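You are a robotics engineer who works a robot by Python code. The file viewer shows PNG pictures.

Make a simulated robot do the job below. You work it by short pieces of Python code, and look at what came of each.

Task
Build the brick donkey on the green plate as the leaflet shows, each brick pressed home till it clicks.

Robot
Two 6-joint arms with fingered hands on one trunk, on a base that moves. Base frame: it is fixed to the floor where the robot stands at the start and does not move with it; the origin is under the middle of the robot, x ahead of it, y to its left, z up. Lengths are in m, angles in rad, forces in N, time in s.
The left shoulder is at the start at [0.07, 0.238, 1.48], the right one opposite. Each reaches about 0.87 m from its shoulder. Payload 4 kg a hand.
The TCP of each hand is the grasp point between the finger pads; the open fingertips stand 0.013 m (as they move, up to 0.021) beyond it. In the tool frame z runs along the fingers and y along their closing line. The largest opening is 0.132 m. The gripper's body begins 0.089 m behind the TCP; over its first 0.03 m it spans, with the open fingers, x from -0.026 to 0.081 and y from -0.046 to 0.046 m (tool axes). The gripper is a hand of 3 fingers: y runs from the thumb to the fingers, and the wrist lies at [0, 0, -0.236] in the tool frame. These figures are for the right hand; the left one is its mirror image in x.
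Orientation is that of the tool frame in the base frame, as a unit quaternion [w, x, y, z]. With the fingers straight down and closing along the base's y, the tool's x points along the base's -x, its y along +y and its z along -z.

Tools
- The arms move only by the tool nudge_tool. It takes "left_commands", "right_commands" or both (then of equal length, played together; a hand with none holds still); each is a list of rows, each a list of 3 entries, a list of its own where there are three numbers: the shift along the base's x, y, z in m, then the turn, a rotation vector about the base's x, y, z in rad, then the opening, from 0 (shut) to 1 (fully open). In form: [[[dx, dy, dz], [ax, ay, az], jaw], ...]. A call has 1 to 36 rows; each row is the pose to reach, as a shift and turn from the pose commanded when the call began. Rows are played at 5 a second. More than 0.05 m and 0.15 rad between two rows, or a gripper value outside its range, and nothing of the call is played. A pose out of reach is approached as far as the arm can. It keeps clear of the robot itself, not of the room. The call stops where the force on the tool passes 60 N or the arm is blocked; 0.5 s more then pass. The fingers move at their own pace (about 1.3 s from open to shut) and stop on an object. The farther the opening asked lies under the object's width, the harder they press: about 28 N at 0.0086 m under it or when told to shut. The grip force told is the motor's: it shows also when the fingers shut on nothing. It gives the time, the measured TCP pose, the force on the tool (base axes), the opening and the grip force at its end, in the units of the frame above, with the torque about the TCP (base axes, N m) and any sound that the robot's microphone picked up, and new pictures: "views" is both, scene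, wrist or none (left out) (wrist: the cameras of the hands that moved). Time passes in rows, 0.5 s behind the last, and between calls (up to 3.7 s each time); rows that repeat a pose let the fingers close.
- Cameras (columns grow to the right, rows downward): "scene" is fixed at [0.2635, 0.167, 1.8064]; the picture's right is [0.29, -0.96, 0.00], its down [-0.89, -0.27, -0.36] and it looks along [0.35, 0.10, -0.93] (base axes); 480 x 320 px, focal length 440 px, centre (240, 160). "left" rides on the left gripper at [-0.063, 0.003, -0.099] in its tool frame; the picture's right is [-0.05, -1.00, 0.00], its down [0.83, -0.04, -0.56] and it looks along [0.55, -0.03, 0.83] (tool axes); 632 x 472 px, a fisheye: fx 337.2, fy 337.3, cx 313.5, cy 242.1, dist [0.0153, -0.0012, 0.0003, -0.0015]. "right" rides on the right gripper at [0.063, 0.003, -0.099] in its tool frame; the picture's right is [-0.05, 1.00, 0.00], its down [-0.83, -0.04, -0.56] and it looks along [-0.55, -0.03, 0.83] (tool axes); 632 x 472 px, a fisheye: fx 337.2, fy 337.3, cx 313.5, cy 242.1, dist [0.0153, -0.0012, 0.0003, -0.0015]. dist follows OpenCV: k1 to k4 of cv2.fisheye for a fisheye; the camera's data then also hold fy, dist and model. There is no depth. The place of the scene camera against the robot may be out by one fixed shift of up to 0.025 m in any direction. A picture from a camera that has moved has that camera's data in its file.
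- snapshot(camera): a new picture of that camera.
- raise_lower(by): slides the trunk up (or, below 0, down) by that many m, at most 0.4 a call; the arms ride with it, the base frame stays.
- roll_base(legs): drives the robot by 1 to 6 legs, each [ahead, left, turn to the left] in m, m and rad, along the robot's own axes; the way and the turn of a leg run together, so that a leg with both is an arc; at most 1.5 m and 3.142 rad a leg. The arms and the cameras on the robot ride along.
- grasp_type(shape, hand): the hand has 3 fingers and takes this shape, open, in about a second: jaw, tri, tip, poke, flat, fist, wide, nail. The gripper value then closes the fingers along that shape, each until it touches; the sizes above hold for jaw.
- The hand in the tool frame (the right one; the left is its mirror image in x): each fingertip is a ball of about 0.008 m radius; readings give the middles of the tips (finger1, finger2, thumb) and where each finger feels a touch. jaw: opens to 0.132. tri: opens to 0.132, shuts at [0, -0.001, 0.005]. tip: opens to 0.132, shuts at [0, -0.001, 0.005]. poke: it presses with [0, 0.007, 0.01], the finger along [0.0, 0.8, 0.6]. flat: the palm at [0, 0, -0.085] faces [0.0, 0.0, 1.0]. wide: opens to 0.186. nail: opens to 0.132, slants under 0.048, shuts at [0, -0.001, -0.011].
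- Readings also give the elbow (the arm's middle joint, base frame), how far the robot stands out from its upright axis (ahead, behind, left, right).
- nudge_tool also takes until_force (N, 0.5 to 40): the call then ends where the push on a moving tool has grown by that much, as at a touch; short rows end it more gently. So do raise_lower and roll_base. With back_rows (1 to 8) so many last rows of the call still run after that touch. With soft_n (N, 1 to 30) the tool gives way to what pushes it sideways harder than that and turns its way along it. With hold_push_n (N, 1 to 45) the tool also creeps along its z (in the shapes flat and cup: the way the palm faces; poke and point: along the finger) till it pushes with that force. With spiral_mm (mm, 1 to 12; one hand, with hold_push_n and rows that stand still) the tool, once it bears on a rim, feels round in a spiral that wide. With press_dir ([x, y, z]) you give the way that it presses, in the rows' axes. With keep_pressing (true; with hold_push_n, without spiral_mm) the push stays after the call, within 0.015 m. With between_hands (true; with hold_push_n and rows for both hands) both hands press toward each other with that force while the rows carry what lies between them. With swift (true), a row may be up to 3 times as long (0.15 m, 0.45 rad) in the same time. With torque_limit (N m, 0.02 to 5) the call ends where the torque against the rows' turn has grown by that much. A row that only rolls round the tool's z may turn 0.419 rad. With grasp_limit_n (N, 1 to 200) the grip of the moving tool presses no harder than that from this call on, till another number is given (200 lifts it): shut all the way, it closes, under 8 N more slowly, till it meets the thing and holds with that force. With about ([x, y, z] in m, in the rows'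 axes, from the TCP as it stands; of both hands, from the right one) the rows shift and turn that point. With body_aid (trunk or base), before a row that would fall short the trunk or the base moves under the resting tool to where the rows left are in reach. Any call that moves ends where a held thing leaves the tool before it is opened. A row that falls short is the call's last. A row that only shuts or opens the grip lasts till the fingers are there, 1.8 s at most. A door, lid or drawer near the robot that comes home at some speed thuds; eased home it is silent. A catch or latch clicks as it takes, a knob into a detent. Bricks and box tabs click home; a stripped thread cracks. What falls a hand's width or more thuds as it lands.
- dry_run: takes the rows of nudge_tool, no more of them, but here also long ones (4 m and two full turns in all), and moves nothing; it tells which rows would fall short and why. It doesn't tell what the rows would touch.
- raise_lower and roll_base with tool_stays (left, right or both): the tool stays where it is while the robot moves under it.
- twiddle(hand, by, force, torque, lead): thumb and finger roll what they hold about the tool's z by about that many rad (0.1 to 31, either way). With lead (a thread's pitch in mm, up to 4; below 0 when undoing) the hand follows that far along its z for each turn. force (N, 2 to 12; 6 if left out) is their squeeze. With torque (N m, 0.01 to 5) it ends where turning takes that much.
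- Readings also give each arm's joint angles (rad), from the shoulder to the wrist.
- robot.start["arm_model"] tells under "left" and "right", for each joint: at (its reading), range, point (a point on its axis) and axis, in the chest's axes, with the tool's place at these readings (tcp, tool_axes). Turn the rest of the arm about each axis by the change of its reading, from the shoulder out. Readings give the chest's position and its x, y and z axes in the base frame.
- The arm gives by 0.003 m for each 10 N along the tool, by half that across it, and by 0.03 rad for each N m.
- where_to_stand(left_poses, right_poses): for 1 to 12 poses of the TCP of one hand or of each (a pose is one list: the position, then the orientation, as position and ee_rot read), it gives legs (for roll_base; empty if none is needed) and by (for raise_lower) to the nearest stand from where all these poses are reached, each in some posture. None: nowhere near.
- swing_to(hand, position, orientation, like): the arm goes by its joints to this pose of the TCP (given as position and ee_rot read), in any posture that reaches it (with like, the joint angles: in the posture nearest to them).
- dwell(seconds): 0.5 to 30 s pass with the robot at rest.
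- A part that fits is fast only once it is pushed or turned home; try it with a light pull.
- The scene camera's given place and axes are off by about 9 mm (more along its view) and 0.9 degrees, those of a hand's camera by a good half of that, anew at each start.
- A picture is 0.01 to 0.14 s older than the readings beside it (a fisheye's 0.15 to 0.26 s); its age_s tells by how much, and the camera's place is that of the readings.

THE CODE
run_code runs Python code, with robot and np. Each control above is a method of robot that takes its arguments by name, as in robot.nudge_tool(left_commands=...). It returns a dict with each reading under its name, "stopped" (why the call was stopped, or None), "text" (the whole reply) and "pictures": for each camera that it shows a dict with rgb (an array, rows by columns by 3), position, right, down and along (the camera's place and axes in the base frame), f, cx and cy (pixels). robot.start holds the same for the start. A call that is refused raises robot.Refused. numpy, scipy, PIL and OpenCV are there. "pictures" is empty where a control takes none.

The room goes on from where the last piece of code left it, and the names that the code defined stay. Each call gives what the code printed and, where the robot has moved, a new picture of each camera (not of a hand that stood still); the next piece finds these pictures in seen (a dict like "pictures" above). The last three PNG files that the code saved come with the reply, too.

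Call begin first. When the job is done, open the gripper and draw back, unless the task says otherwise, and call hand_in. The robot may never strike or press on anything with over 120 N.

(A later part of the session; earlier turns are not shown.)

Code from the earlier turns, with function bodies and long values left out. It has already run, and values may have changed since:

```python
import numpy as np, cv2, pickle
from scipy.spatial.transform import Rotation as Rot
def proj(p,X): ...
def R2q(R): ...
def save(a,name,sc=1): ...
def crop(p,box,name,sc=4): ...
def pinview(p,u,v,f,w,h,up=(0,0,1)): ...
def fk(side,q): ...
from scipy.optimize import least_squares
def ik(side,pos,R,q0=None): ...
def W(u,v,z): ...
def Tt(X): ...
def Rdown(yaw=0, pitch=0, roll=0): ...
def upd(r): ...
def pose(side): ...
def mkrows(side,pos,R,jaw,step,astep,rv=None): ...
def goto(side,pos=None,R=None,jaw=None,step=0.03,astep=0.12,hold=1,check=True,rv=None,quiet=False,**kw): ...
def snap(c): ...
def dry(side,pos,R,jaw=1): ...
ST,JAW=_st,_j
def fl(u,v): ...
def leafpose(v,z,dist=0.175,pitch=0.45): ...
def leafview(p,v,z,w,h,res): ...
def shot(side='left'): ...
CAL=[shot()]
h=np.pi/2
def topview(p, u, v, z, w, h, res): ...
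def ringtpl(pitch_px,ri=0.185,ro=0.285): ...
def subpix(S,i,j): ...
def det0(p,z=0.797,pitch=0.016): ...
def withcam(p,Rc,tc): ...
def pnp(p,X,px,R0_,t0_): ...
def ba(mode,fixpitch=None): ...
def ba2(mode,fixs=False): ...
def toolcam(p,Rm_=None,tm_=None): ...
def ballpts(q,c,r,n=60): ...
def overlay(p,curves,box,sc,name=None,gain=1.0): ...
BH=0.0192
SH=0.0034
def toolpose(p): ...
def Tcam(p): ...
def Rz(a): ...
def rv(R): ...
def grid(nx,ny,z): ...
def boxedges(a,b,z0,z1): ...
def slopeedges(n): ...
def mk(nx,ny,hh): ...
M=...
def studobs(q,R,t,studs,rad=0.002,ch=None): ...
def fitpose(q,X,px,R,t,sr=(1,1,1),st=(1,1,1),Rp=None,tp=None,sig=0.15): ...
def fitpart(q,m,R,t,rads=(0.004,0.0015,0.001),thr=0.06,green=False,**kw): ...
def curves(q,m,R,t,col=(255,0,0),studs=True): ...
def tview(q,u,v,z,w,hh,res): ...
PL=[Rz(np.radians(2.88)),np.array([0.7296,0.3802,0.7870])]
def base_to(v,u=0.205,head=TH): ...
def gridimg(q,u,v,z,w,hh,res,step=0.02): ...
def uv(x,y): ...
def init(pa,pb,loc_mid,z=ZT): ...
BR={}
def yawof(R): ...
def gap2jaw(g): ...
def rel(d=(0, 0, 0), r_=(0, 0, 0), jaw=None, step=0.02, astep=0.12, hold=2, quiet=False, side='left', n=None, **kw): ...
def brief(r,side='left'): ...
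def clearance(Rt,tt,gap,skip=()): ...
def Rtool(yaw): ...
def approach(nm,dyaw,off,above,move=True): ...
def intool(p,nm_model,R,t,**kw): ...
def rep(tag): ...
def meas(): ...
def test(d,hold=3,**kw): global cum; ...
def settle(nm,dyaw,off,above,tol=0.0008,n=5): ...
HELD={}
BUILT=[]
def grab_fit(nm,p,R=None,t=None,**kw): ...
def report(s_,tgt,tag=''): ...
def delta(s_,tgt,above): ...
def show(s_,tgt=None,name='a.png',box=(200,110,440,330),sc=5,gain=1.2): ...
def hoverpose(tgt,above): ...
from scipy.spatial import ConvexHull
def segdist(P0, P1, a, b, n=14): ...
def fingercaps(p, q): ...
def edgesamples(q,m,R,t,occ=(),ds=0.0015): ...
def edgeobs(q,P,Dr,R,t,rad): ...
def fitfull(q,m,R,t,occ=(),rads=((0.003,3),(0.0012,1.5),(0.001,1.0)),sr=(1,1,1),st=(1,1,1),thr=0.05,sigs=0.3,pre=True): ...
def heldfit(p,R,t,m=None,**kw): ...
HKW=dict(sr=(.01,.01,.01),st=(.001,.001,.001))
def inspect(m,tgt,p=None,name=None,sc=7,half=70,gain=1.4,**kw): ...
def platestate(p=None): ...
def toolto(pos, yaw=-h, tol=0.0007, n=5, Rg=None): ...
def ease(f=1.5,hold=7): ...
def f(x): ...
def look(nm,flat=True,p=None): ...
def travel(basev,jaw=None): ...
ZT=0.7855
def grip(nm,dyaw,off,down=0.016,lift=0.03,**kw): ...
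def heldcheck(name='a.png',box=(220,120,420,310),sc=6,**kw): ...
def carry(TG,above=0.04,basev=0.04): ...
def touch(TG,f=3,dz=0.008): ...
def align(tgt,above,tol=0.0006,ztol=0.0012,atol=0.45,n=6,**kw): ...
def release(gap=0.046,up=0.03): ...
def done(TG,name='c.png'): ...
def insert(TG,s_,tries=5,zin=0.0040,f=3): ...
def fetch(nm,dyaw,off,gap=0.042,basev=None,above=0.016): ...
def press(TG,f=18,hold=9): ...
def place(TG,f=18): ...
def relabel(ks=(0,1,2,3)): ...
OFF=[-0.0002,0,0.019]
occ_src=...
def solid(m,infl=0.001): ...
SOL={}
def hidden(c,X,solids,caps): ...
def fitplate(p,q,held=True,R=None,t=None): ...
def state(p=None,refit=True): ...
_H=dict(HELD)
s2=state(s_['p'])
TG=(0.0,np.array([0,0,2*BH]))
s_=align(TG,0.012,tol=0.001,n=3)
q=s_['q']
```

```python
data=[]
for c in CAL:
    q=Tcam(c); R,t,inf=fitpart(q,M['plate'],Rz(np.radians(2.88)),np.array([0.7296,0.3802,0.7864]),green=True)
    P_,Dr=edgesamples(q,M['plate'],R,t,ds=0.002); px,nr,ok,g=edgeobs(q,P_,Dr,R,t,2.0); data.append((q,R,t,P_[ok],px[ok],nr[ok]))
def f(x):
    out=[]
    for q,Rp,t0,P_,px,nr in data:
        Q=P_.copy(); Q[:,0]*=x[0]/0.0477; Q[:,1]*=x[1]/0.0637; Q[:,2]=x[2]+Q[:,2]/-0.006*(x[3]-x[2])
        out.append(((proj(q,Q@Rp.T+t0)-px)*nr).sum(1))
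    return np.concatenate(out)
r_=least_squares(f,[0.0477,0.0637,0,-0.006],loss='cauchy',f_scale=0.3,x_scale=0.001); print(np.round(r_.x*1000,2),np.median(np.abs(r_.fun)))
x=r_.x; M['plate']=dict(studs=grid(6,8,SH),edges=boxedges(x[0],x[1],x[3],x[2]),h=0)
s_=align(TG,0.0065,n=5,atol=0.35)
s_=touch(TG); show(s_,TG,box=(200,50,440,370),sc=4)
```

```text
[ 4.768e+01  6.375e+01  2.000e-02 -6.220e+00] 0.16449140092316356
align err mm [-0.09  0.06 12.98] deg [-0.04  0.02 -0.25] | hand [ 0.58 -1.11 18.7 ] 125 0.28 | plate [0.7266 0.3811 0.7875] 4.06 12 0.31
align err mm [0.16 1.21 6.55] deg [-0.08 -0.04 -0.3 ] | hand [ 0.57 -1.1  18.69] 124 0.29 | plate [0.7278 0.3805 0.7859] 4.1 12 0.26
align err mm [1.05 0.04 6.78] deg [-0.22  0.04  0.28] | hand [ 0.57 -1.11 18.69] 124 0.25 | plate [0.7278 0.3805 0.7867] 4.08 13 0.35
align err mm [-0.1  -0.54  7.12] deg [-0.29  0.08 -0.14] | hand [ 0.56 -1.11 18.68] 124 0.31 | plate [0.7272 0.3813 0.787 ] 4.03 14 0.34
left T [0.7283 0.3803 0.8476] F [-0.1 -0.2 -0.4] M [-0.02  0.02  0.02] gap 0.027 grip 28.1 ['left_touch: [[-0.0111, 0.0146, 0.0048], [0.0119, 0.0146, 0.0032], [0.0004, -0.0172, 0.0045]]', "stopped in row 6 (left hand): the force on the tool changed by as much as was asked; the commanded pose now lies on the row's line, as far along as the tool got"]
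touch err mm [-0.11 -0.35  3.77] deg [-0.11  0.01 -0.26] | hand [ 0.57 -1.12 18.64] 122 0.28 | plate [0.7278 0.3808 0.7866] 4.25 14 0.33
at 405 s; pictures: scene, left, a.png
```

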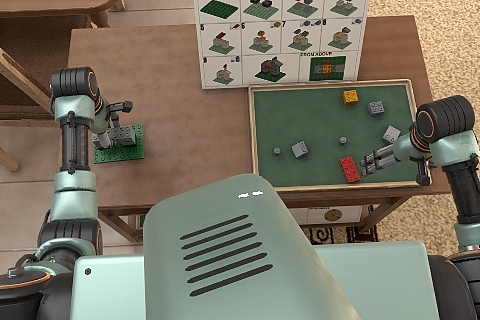

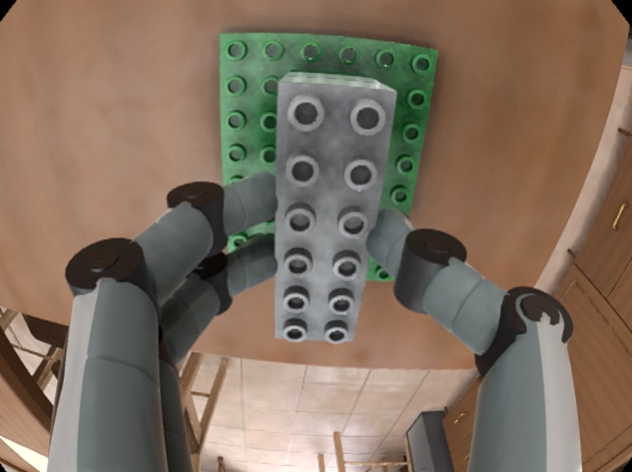

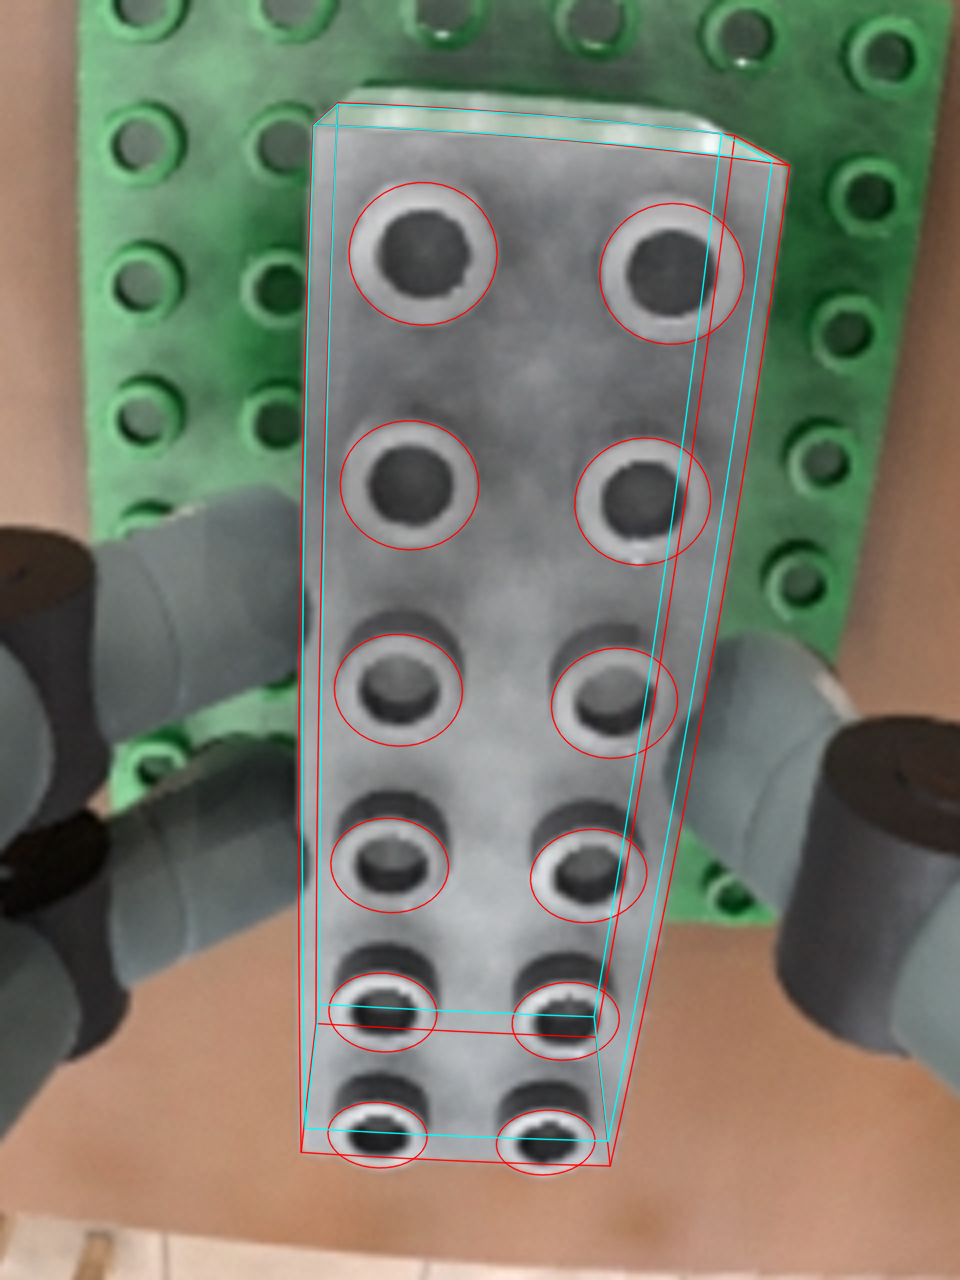

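```python
r,s_=press(TG,22)
if 'click' not in r['text']: r,s_=press(TG,32)
show(s_,TG,box=(200,50,440,370),sc=4)
```

```text
left T [0.7274 0.3797 0.8424] F [-3.4  1.7 20.8] M [ 0.02  0.05 -0.02] gap 0.0288 grip 27.7 ['left_mean force: [-3.15, -0.41, 17.12]', 'left_touch: [[-0.0113, 0.015, 0.005], [0.0121, 0.0156, 0.0038], [0.0005, -0.0172, 0.0031]]', 'heard: click']
pressed err mm [ 0.01 -0.39  0.48] deg [-0.23  0.31 -0.18] | hand [ 0.54 -1.36 17.03] 133 0.29 | plate [0.7262 0.3797 0.7864] 4.14 14 0.28
at 407 s; pictures: scene, left, a.png
```

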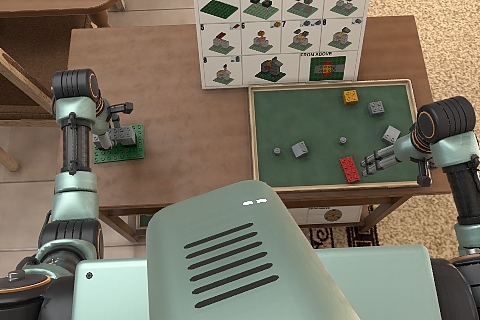

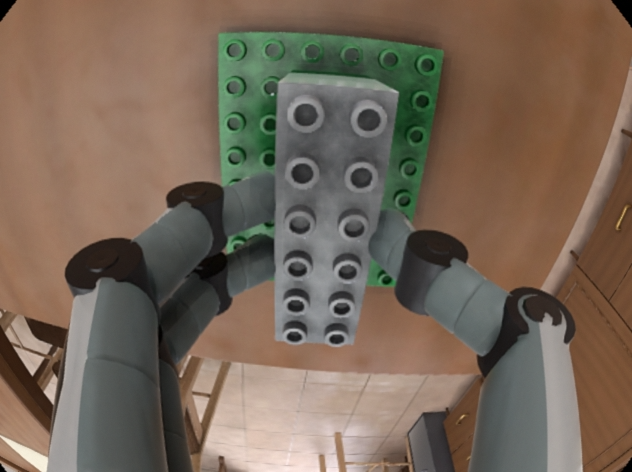

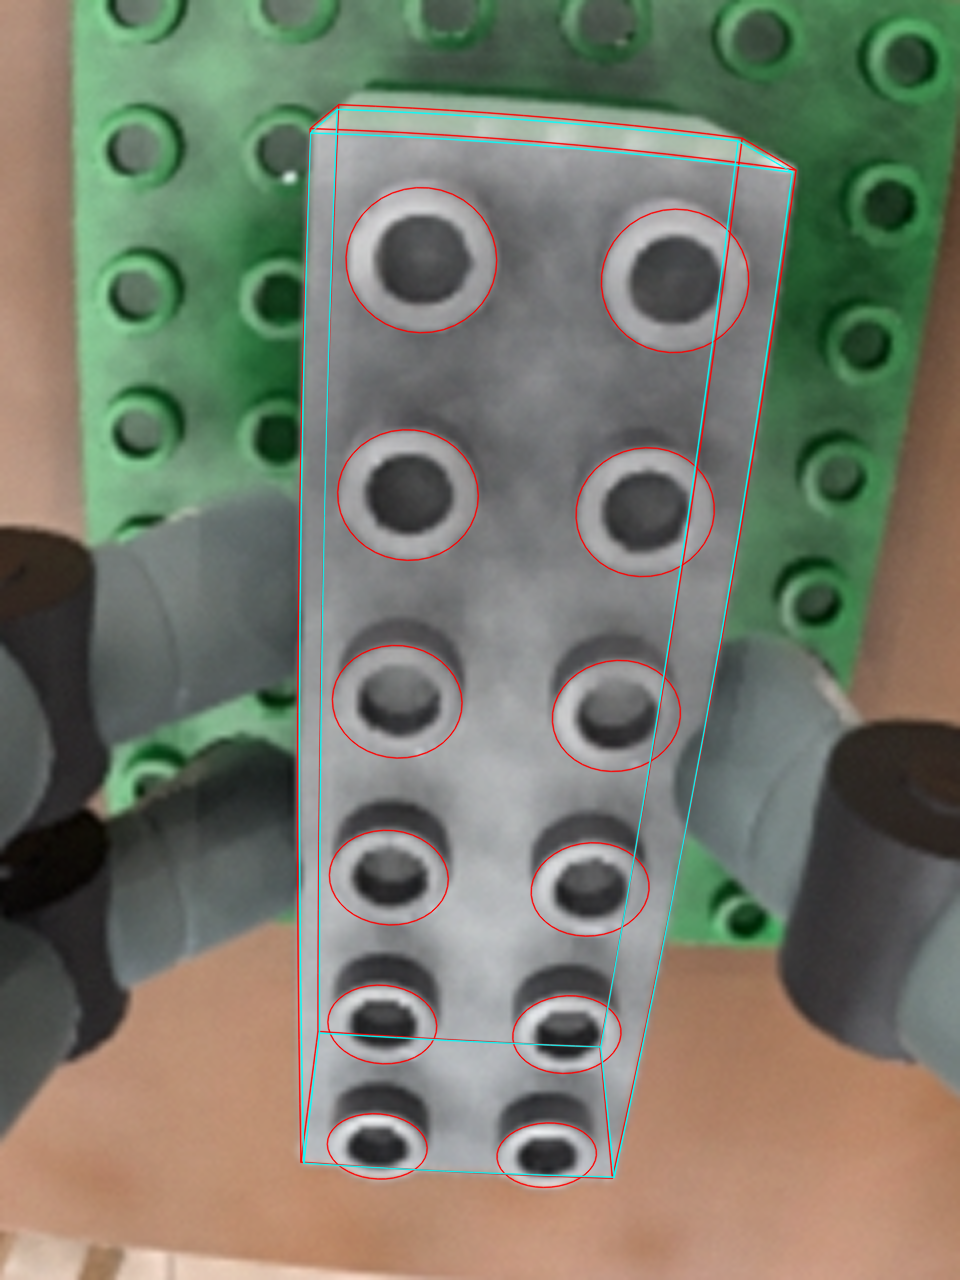

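```python
def platestate(p=None):
    p=p or shot(); q=Tcam(p); Rt,tt=toolpose(p)
    Rp,tp,ip=fitplate(p,q,held=False)
    assert ip['n']>=4 and ip['rms']<0.45,(ip['n'],ip['rms'])
    return p,q,Rp,tp,Rp.T@Rt,Rp.T@(tt-tp),ip
def inspect(m,tgt,p=None,name=None,sc=7,half=70,gain=1.2,**kw):
    p,q,Rp,tp,_,_,ip=platestate(p)
    R0_,t0_=Rp@Rz(tgt[0]),Rp@tgt[1]+tp
    if M[m]['edges']:
        R1,t1,ib=fitfull(q,M[m],R0_,t0_,occ=fingercaps(p,q),**kw)
        print('inspect err mm',np.round((Rp.T@(t1-tp)-tgt[1])*1000,2),'deg',np.round(rv(Rp.T@R1@Rz(tgt[0]).T),2),ib['n'],ib['rms'],'plate',np.round(tp,4),np.round(rv(Rp),2),ip['n'],ip['rms'])
    c=np.round(proj(q,t0_+[0,0,0.01])).astype(int); box=(max(c[0]-half,0),max(c[1]-half,0),c[0]+half,c[1]+half)
    if name: save(np.hstack([overlay(q,[],box,sc,None,gain),overlay(q,curves(q,M[m],R0_,t0_,(0,255,255)),box,sc,None,gain)]),name)
    return p,Rp,tp
def done(TG,name='c.png'):
    BUILT.append((HELD['m'],TG))
    p,Rp,tp=inspect(HELD['m'],TG,name=name,sc=4)
    PL[0]=Rz(yawof(Rp)); PL[1][:2]=tp[:2]
def toppress(xy,ztop,f=20,yaw=-h,tip=0.012):
    toolto([xy[0],xy[1],ztop+SH+tip+0.008],yaw=yaw,tol=0.001,n=4)
    r=rel((0,0,-0.014),step=0.0008,until_force=3,hold=0,quiet=True)
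    r=rel(hold=8,hold_push_n=f,press_dir=[0,0,-1])
    ease(); rel((0,0,0.012),step=0.004,hold=1,quiet=True); return r
release(); done(TG,None)
rel(jaw=0,hold=3,quiet=True)
toppress((0,0.032),3*BH); toppress((0,-0.032),3*BH)
def sideview(name,z=0.875,u=0.70,pitch=0.75,dv=0):
    goto('left',W(u,PL[1][1]+dv,z),Rdown(-np.pi+yawof(PL[0]),pitch),jaw=1.0,hold=4,quiet=True)
    p,q,Rp,tp,_,_,ip=platestate()
    cur=sum([curves(q,M[m],Rp@Rz(tg[0]),Rp@tg[1]+tp,(0,255,255),False) for m,tg in BUILT],[])
    c=np.round(proj(q,tp+[0,0,0.045])).astype(int); box=(max(c[0]-160,0),max(c[1]-120,0),c[0]+160,c[1]+130)
    save(overlay(q,[],box,4,None,1.2)[::-1,::-1].copy(),name); save(overlay(q,cur,box,4,None,1.2)[::-1,::-1].copy(),'o_'+name)
    return p
rel((0,0,0.03),jaw=1.0,hold=2,quiet=True)
sideview('a.png');
```

```text
left T [0.7288 0.38   0.8433] F [ 0.5 -0.3  1.8] M [ 0.02 -0.05  0.  ] gap 0.0285 grip 27.7 ['left_mean force: [-0.44, 0.39, 4.45]', 'left_touch: [[-0.0108, 0.0147, 0.0046], [0.0121, 0.0153, 0.0042], [-0.0005, -0.0176, 0.0037]]']
left T [0.7285 0.3789 0.843 ] F [ 0.3 -0.2  0. ] M [-0.01 -0.02 -0.04] gap 0.0464 grip 0.1 ['left_mean force: [-0.01, 0.39, 0.72]']
left T [0.7295 0.3789 0.873 ] F [ 0.1 -0.3 -0.6] M [ 0.01 -0.03 -0.01] gap 0.0464 grip 0.0 ['left_mean force: [-0.06, -0.14, 0.28]']
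inspect err mm [-0.09 -0.43  0.43] deg [-0.16  0.33 -0.22] 149 0.28 plate [0.7281 0.3792 0.787 ] [-0.15  0.09  4.23] 16 0.26
toolto [-0.8 32.8 -4.5] [ 1.4  0.7 -0.6] 15 0.27
toolto [0.3 0.7 2. ] [-0.1  0.1  0.2] 12 0.18
toolto [ 0.4 -0.3 -0.5] [-0.2  0.2  0.2] 13 0.25
left T [0.727  0.4129 0.8567] F [-2.1  0.5 18.5] M [ 0.   -0.02 -0.02] gap 0.0 grip 11.4 ['left_mean force: [-2.05, 0.27, 17.14]']
toolto [ -1.3 -65.2  -1.2] [-0.2  0.2  0.2] 12 0.2
toolto [ 1.9 -0.9 -0.8] [-0.1  0.1  0.3] 13 0.18
toolto [ 0.1 -0.2 -0.3] [-0.1  0.2  0.3] 13 0.13
left T [0.7308 0.3476 0.8577] F [-2.7  2.5 21.3] M [-0.01  0.03  0.02] gap 0.0 grip 4.7 ['left_mean force: [-1.59, -0.83, 17.37]']
at 452 s; pictures: scene, left, a.png, o_a.png
```

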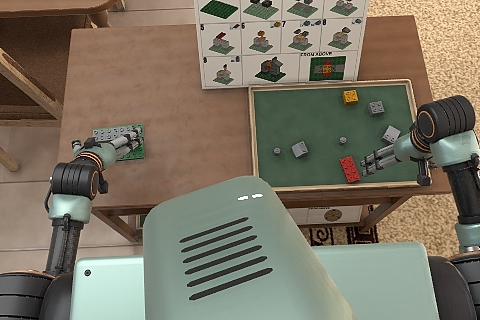

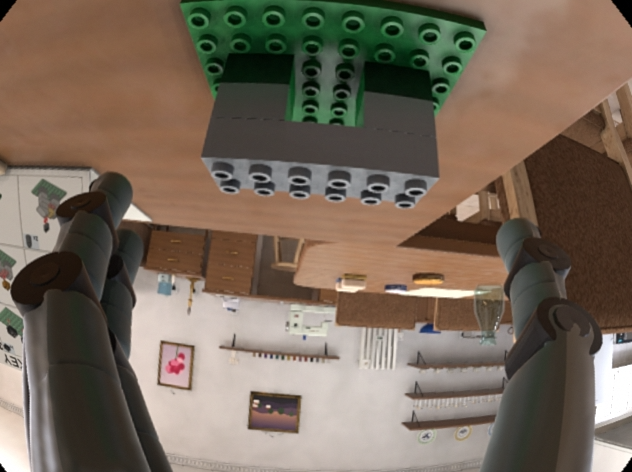

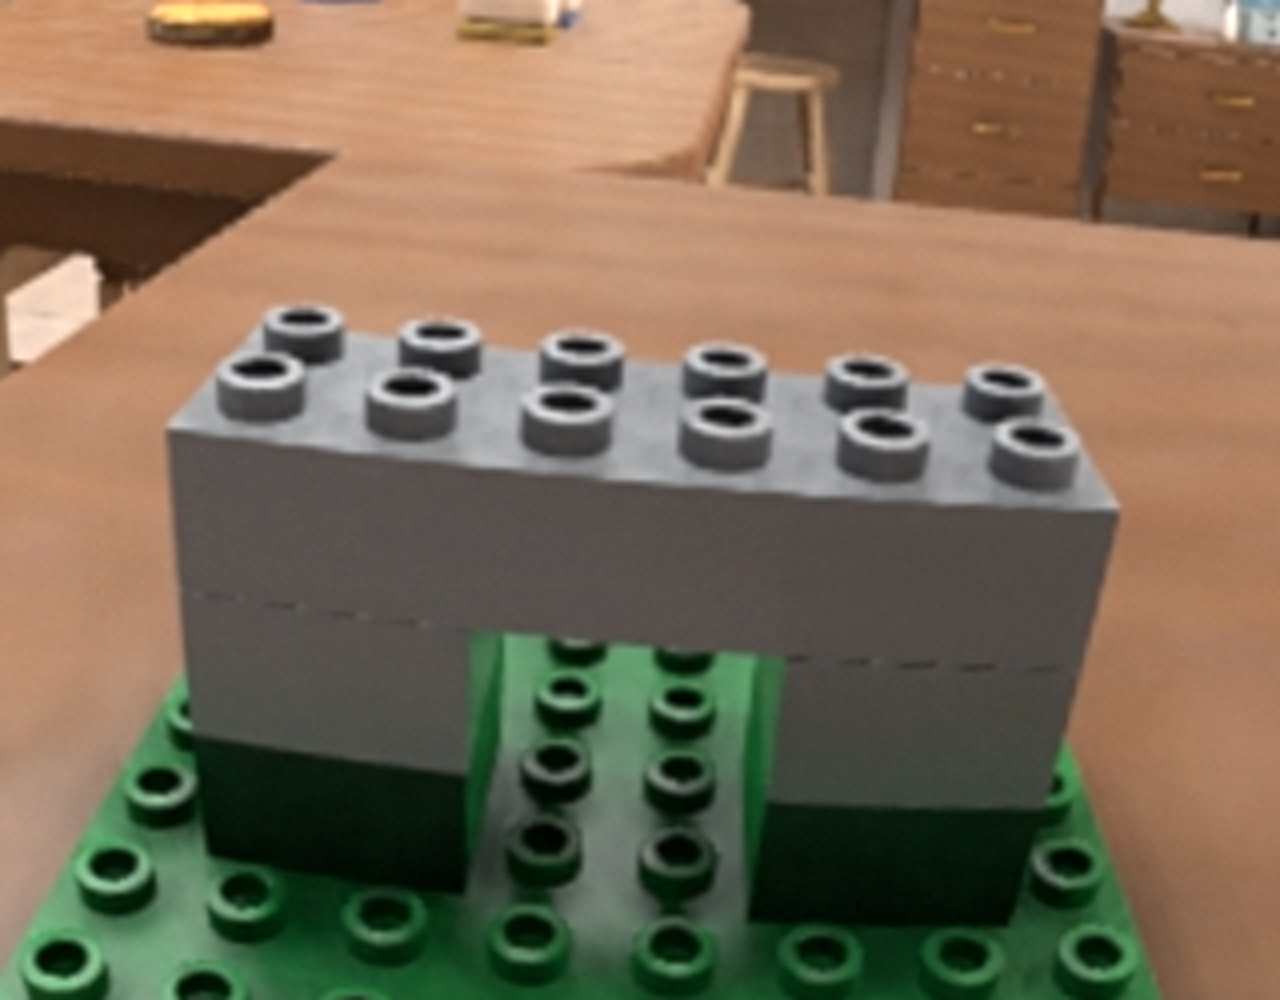

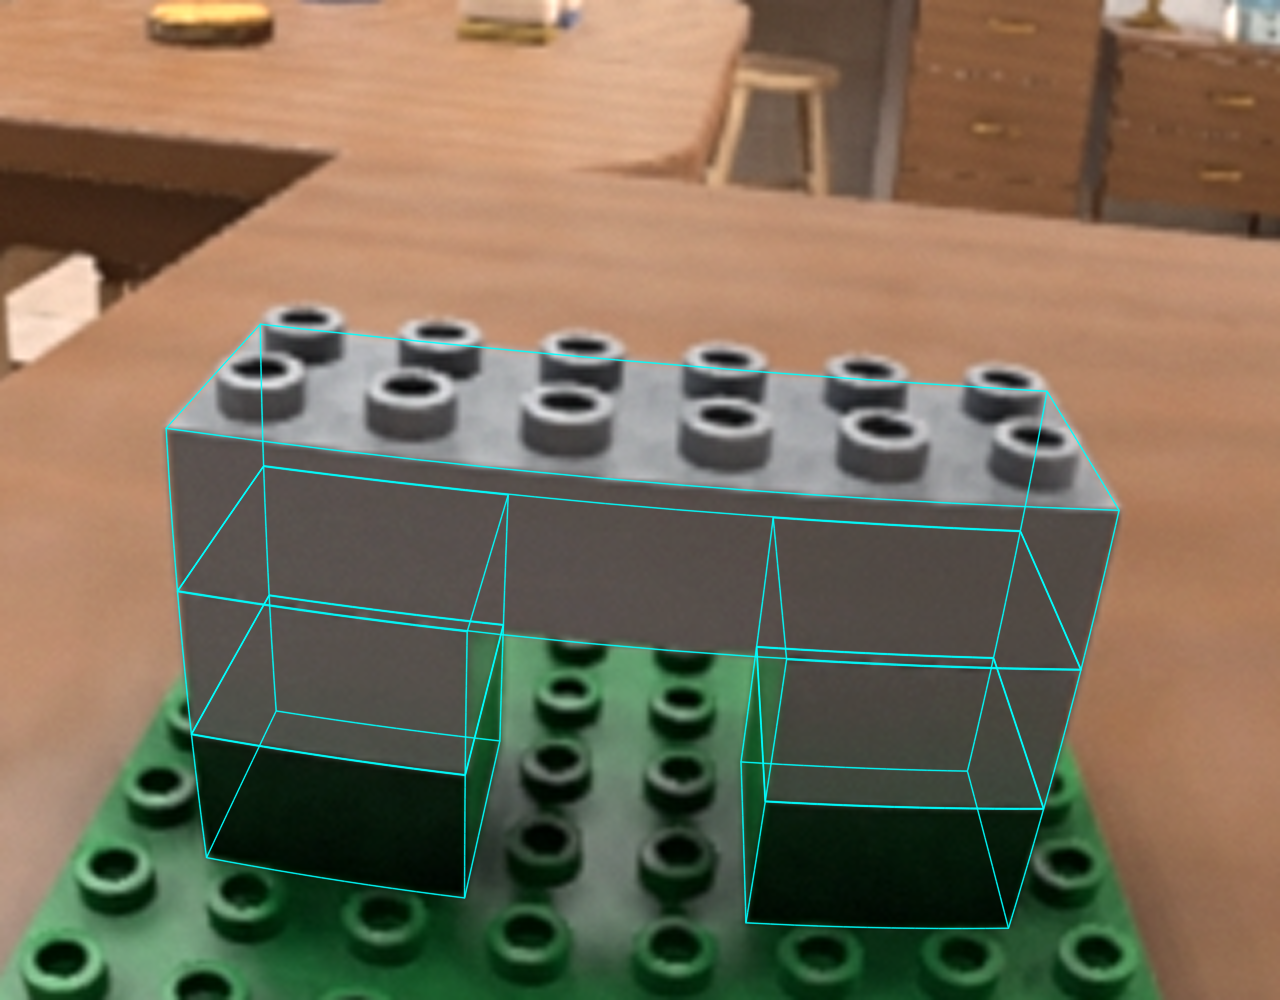

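```python
goto('left',W(0.69,0.36,0.915),Rdown(-h),quiet=True)
travel(-0.50,jaw=gap2jaw(0.044))
m,R,t=BR['red']; print(t,np.degrees(yawof(R)))
goto('left',W(0.635,-0.208,0.88),Rdown(yawof(R)-np.pi),hold=0,quiet=True)
goto('left',W(0.635,-0.208,0.835),Rdown(yawof(R)-np.pi),hold=3,quiet=True)
p=shot(); q=Tcam(p)
save(gridimg(q,0.65,-0.21,0.7959,0.16,0.14,0.00015,0.01),'a.png')
```

```text
base [ 0.203 -0.505] 0.335 None L [ 0.688 -0.193  0.913] gap 0.0449
[ 0.63400862 -0.20479288  0.785     ] 12.99461679191652
at 464 s; pictures: scene, right, left, a.png
```

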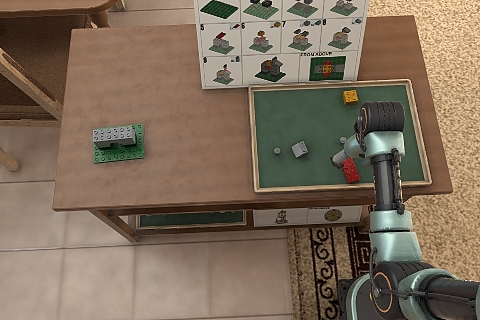

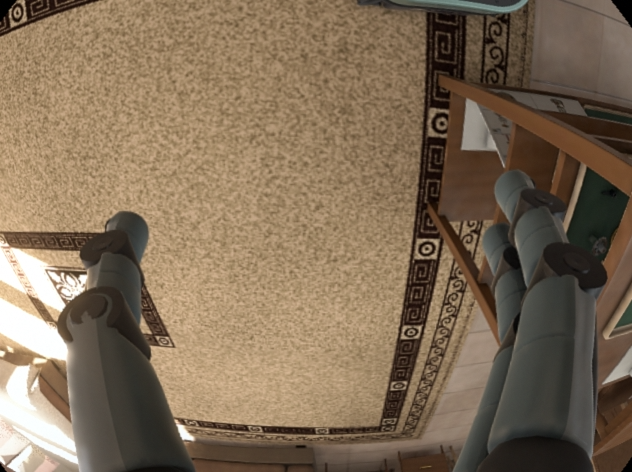

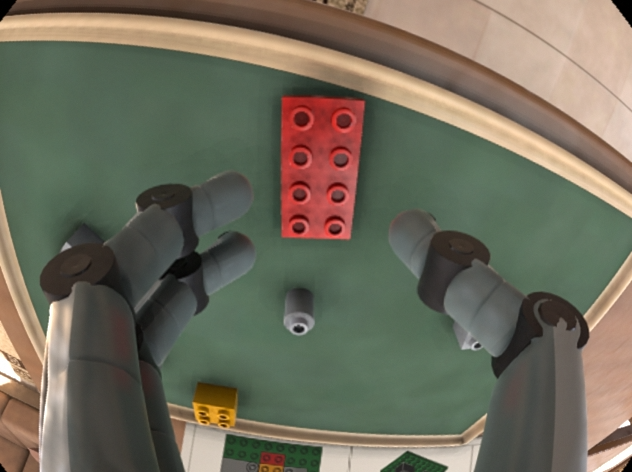

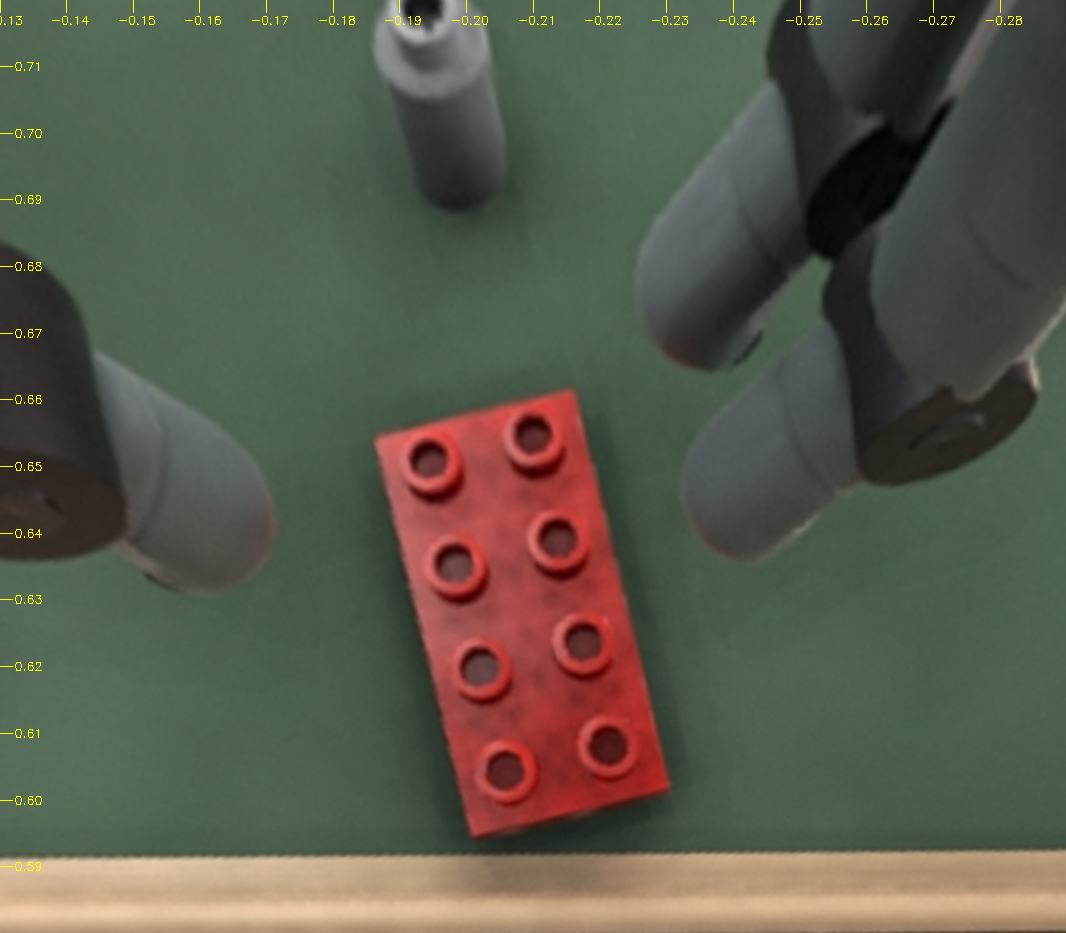

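```python
BR['red'][1:]=[Rz(np.radians(14)),np.array([0.6294,-0.208,ZT])]
OFF=[0.002,0.0002,0.014]
settle('red',-np.pi,OFF,0.012,n=3,tol=0.001)
r=rel((0,0,-0.017),step=0.0008,until_force=2,hold=0)
upd(robot.dwell(seconds=0.5))
d,r_=approach('red',-np.pi,OFF,0.0,move=False)
r=rel(jaw=0,hold=5,grasp_limit_n=10)
p0=shot(); Rt,tt=toolpose(p0); m,R,t=BR['red']; HELD.update(nm='red',m=m,R=Rt.T@R,t=Rt.T@(t-tt))
G=heldcheck(box=(200,80,440,340),sc=4)
```

```text
red [ 0.6292 -0.208   0.7867] [ 0.1  0.4 13.7] 118 0.26
  delta mm [ -3.6  -0.7 -20. ] deg [0.3 0.  0.5]
red [ 0.6304 -0.208   0.7854] [ 0.1  0.2 13.6] 129 0.25
  delta mm [ 0.9  1.4 -0.8] deg [-0.2  0.1  0. ]
red [ 0.6302 -0.2085  0.7864] [ 0.   0.3 13.6] 129 0.33
  delta mm [-0.2 -0.3  0.2] deg [-0.2  0.2  0. ]
left T [ 0.6319 -0.2069  0.7998] F [-0.4  1.   0.4] M [-0.03  0.01  0.01] gap 0.0449 grip 0.2 ['left_touch: [[-0.0141, 0.0306, 0.0152], -, -]', "stopped in row 17 (left hand): the force on the tool changed by as much as was asked; the commanded pose now lies on the row's line, as far along as the tool got"]
red [ 0.6295 -0.2082  0.7856] [ 0.   0.3 13.6] 132 0.3
  delta mm [ 0.3 -0.2 -0. ] deg [-0.2  0.1 -0. ]
left T [ 0.6314 -0.2076  0.8003] F [-1.4 -1.2  2.5] M [-0.01  0.03  0.02] gap 0.0247 grip 4.9 ['left_mean force: [0.22, -0.28, 1.37]', 'left_touch: [[-0.0123, 0.0145, 0.0089], [0.0113, 0.0151, 0.0103], [-0.0001, -0.0156, 0.0097]]']
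in hand [-1.95 -0.68 15.04] tilt [ 0.07 -0.55  0.  ] yaw -0.63 99 0.32
at 473 s; pictures: scene, left, a.png
```

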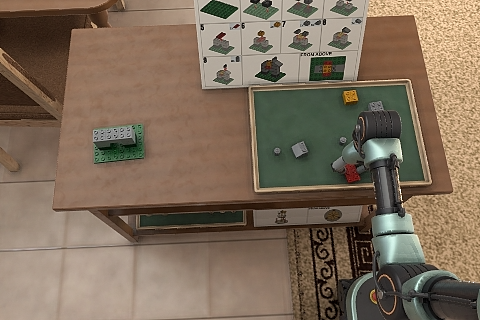

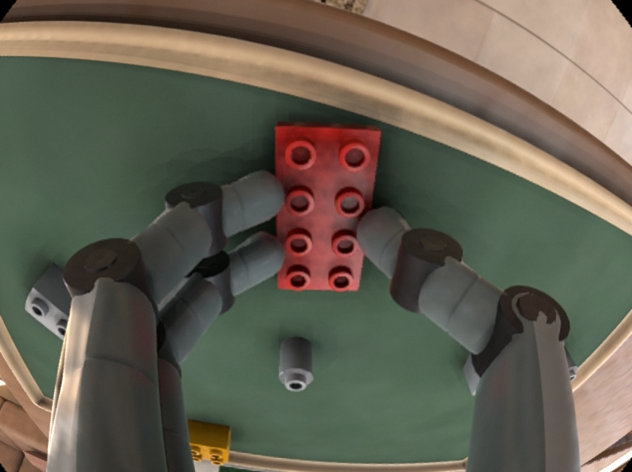

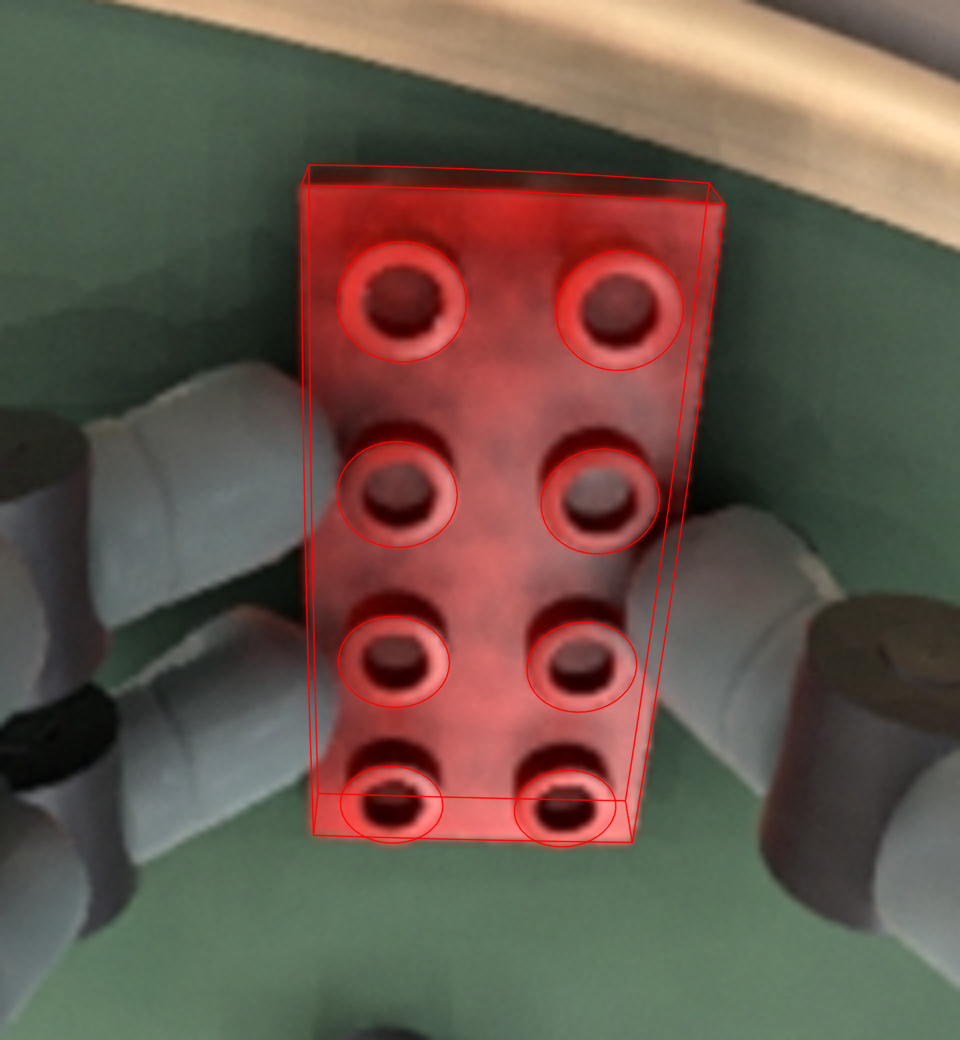

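```python
r=rel((0,0,0.004),step=0.001,hold=2)
G=heldcheck(box=(200,80,440,340),sc=4)
r=rel((0.012,-0.047,0),step=0.005,hold=1)
r=rel((0.026,0,0),step=0.005,hold=2)
G=heldcheck(box=(200,80,440,340),sc=4)
```

```text
left T [ 0.6326 -0.2065  0.8047] F [ 0.  -0.5  1.8] M [0.04 0.03 0.01] gap 0.0185 grip 4.8 ['left_mean force: [-0.34, -0.47, 1.07]', 'left_touch: [[-0.0083, 0.0108, 0.0107], [0.0153, 0.0135, 0.0132], [-0.0017, -0.0143, 0.0113]]']
in hand [-0.88 -1.53 18.55] tilt [ 0.25 -0.46  0.  ] yaw 0.73 87 0.3
left T [ 0.6438 -0.2521  0.8042] F [0.1 0.9 3.1] M [ 0.04 -0.    0.  ] gap 0.0191 grip 4.8 ['left_touch: [[-0.0083, 0.0111, 0.0098], [0.011, 0.0135, 0.0131], [-0.0016, -0.0165, 0.0129]]']
left T [ 0.6696 -0.2543  0.8055] F [-1.5  0.3  3.5] M [ 0.    0.04 -0.01] gap 0.0191 grip 5.6 ['left_mean force: [-1.29, -0.96, 4.11]', 'left_touch: [[-0.0107, 0.0118, 0.0113], [0.0104, 0.0137, 0.0127], [-0.0004, -0.0151, 0.0119]]']
in hand [-0.87 -1.78 19.02] tilt [ 0.21 -0.41  0.  ] yaw 0.04 88 0.31
at 479 s; pictures: scene, left, a.png
```

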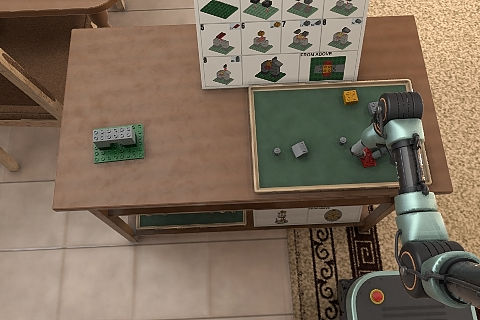

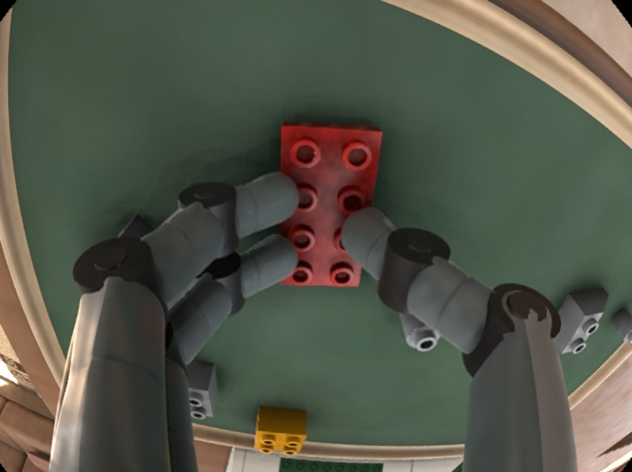

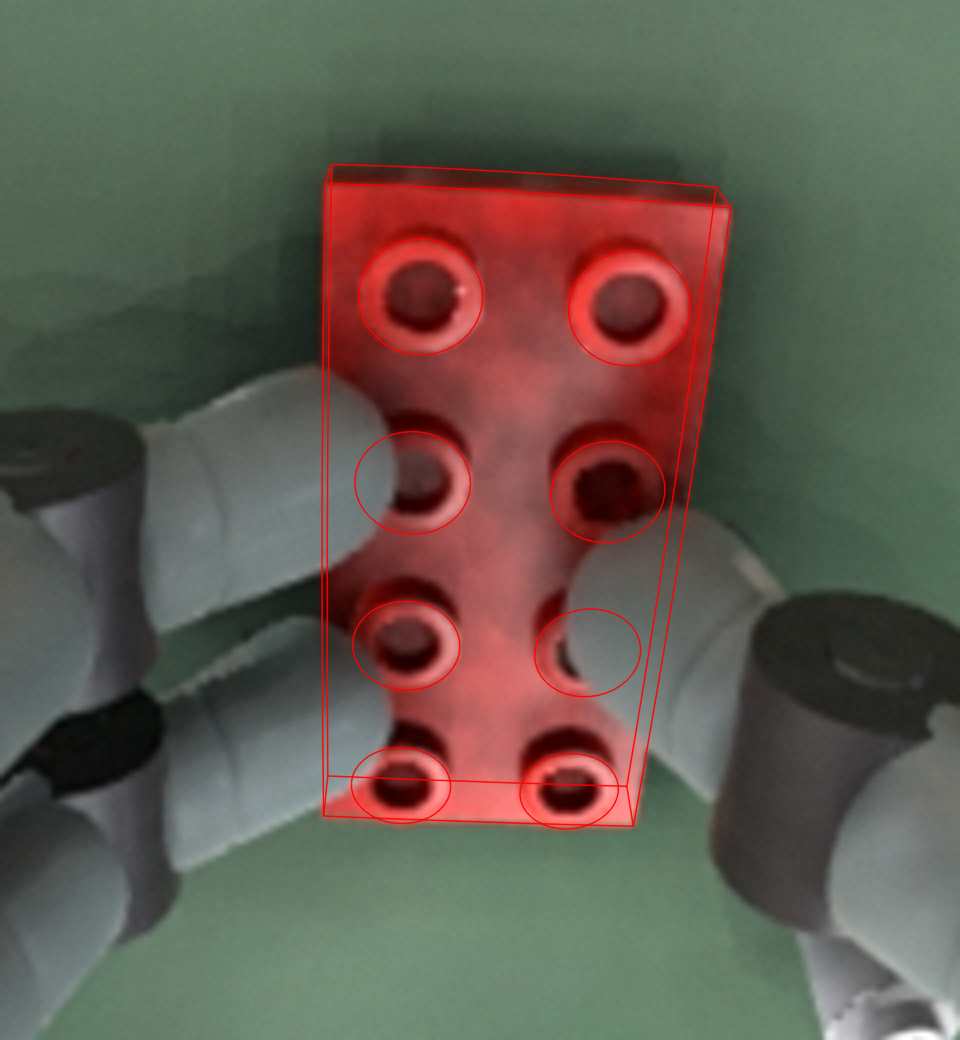

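```python
p0=shot(); Rt,tt=toolpose(p0); BR['red'][1:]=[Rz(yawof(Rt@HELD['R'])),np.r_[(Rt@HELD['t']+tt)[:2],ZT]]
rel(jaw=gap2jaw(0.044),hold=3,grasp_limit_n=200); rel((0,0,0.03),step=0.006,hold=2,quiet=True)
look('red')
r=upd(robot.grasp_type(shape='nail',hand='left')); JAW['left']=1.0
r=rel(jaw=gap2jaw(0.042),hold=4); print(r['left_fingertips'])
OFFN=[0.0,0.0002,0.0]
settle('red',-np.pi,OFFN,0.014,n=3,tol=0.001)
p=shot(); crop(p,(130,100,520,380),'a.png',3)
```

```text
left T [ 0.6704 -0.2551  0.8045] F [ 0.9 -0.5 -0.2] M [-0.02  0.02  0.01] gap 0.0438 grip 0.0 ['left_mean force: [0.15, 0.09, 0.37]']
red [ 0.6673 -0.2533  0.7859] [ 0.1  0.4 13.3] 118 0.27
left T [ 0.6702 -0.2559  0.8347] F [-0.2  0.1 -0.1] M [ 0.03 -0.    0.  ] gap 0.0408 grip 0.1 ['left_mean force: [0.03, -0.12, 0.06]']
[[-0.0126, 0.0291, -0.0116], [0.0119, 0.0289, -0.0104], [-0.0003, -0.0302, -0.0127]]
red [ 0.6675 -0.2533  0.7863] [ 0.1  0.5 13.3] 117 0.27
  delta mm [ -1.9   2.5 -33.9] deg [-0.3  0.1 -0.2]
red [ 0.6683 -0.2543  0.7864] [ 0.   0.3 13.3] 132 0.28
  delta mm [ 0.1 -1.   1.4] deg [-0.2  0.1 -0.2]
red [ 0.668  -0.2532  0.786 ] [ 0.1  0.3 13.3] 132 0.28
  delta mm [-0.7  0.4  0.3] deg [-0.3  0.1 -0.2]
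at 490 s; pictures: scene, left, a.png
```

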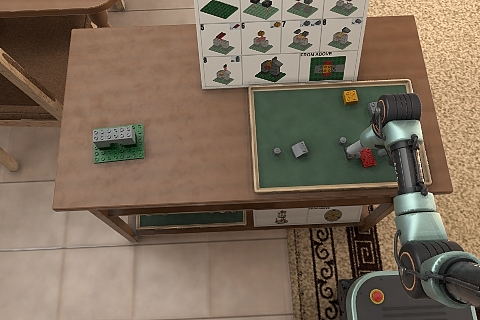

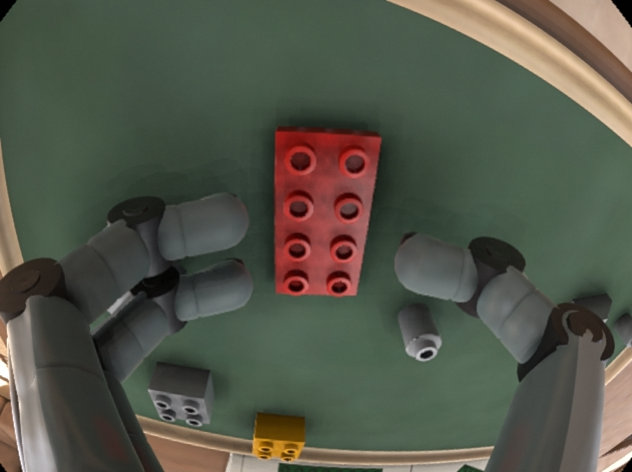

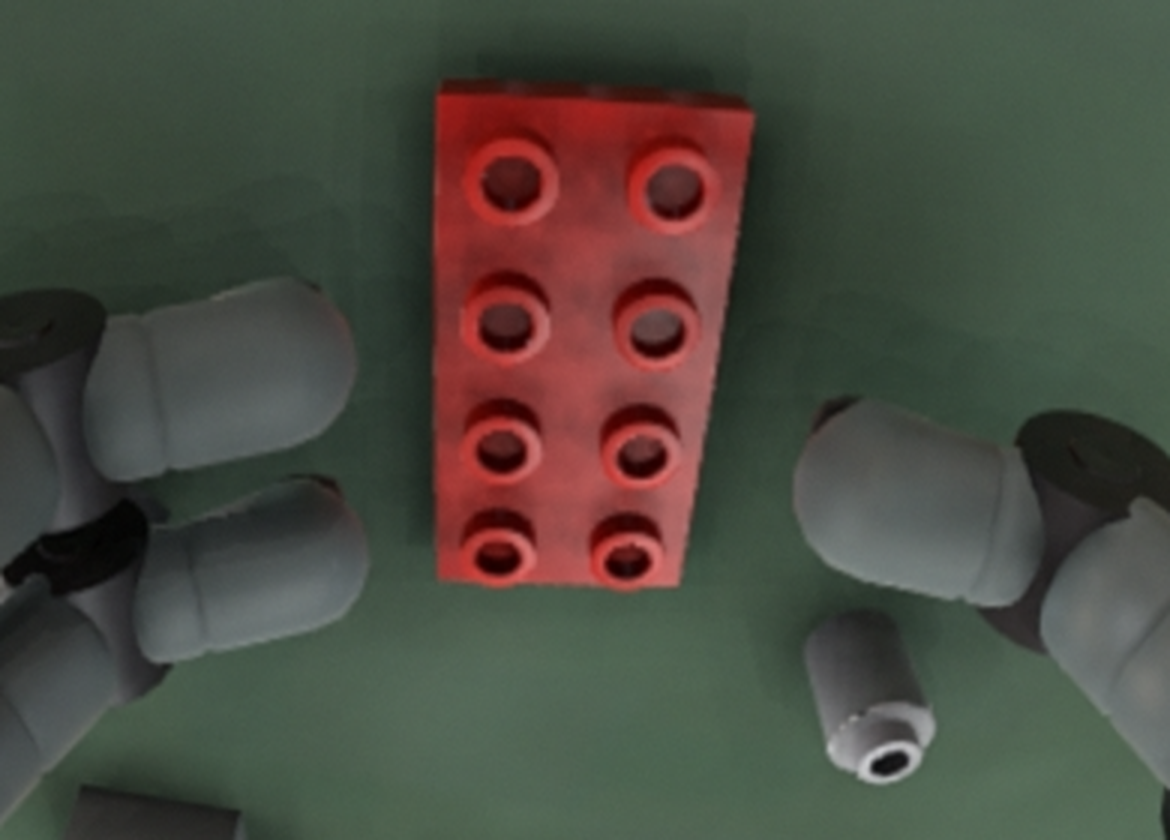

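```python
r=rel((0,0,-0.022),step=0.001,until_force=2,hold=0)
r=rel(hold=4,hold_push_n=3,press_dir=[0,0,-1])
d,r_=approach('red',-np.pi,OFFN,0.0,move=False)
r=rel(jaw=0,hold=6,grasp_limit_n=6,hold_push_n=3,press_dir=[0,0,-1]); print(r['left_fingertips'])
p0=shot(); Rt,tt=toolpose(p0); m,R,t=BR['red']; HELD.update(nm='red',m=m,R=Rt.T@R,t=Rt.T@(t-tt))
G=heldcheck(box=(200,80,440,360),sc=4,name='b.png')
r=rel((0,0,0.008),step=0.004,hold=3); print(r['left_fingertips'])
G=heldcheck(box=(200,80,440,360),sc=4)
```

```text
left T [ 0.6683 -0.2531  0.7828] F [-0.5  0.8  0.9] M [-0.03 -0.01  0.01] gap 0.0414 grip 0.1 ['left_touch: [[-0.0129, 0.0253, -0.0026], -, -]', "stopped in row 21 (left hand): the force on the tool changed by as much as was asked; the commanded pose now lies on the row's line, as far along as the tool got"]
left T [ 0.6684 -0.2534  0.7824] F [0.  0.7 3.1] M [-0.03  0.02 -0.03] gap 0.0423 grip 0.0 ['left_mean force: [0.13, 0.06, 2.49]', 'left_touch: [[-0.0128, 0.0255, -0.0027], -, [-0.0002, -0.0303, -0.003]]']
red [ 0.6677 -0.2541  0.7862] [ 0.1  0.2 13.3] 129 0.26
  delta mm [-0.7 -0.7  3.4] deg [-0.2  0.1 -0.3]
left T [ 0.6688 -0.252   0.7819] F [-0.8  0.8  4.4] M [ 0.02 -0.01 -0.01] gap 0.0267 grip 4.6 ['left_mean force: [0.08, -0.39, 2.83]', 'left_touch: [[-0.0111, 0.0146, -0.0077], [0.011, 0.0154, -0.0081], [0.0001, -0.0167, -0.0088]]']
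[[-0.0112, 0.0201, -0.0103], [0.012, 0.0197, -0.0109], [0.0, -0.0241, -0.0125]]
in hand [-0.91 -1.71 -3.96] tilt [-0.03 -0.4  -0.  ] yaw -0.96 103 0.3
left T [ 0.6688 -0.2517  0.7867] F [-0.5 -0.2 -0.4] M [ 0.01 -0.03 -0.05] gap 0.0241 grip 5.6 ['left_mean force: [0.07, 0.12, -0.03]', 'left_touch: [[-0.0125, 0.0133, -0.0083], [0.0112, 0.013, -0.0081], [0.0016, -0.0176, -0.0039]]']
[[-0.0122, 0.0186, -0.0116], [0.0117, 0.0183, -0.011], [0.0003, -0.0249, -0.0108]]
in hand [-0.7  -1.95 -0.86] tilt [-4.48 -0.32 -0.  ] yaw -0.48 98 0.29
at 498 s; pictures: scene, left, b.png, a.png
```

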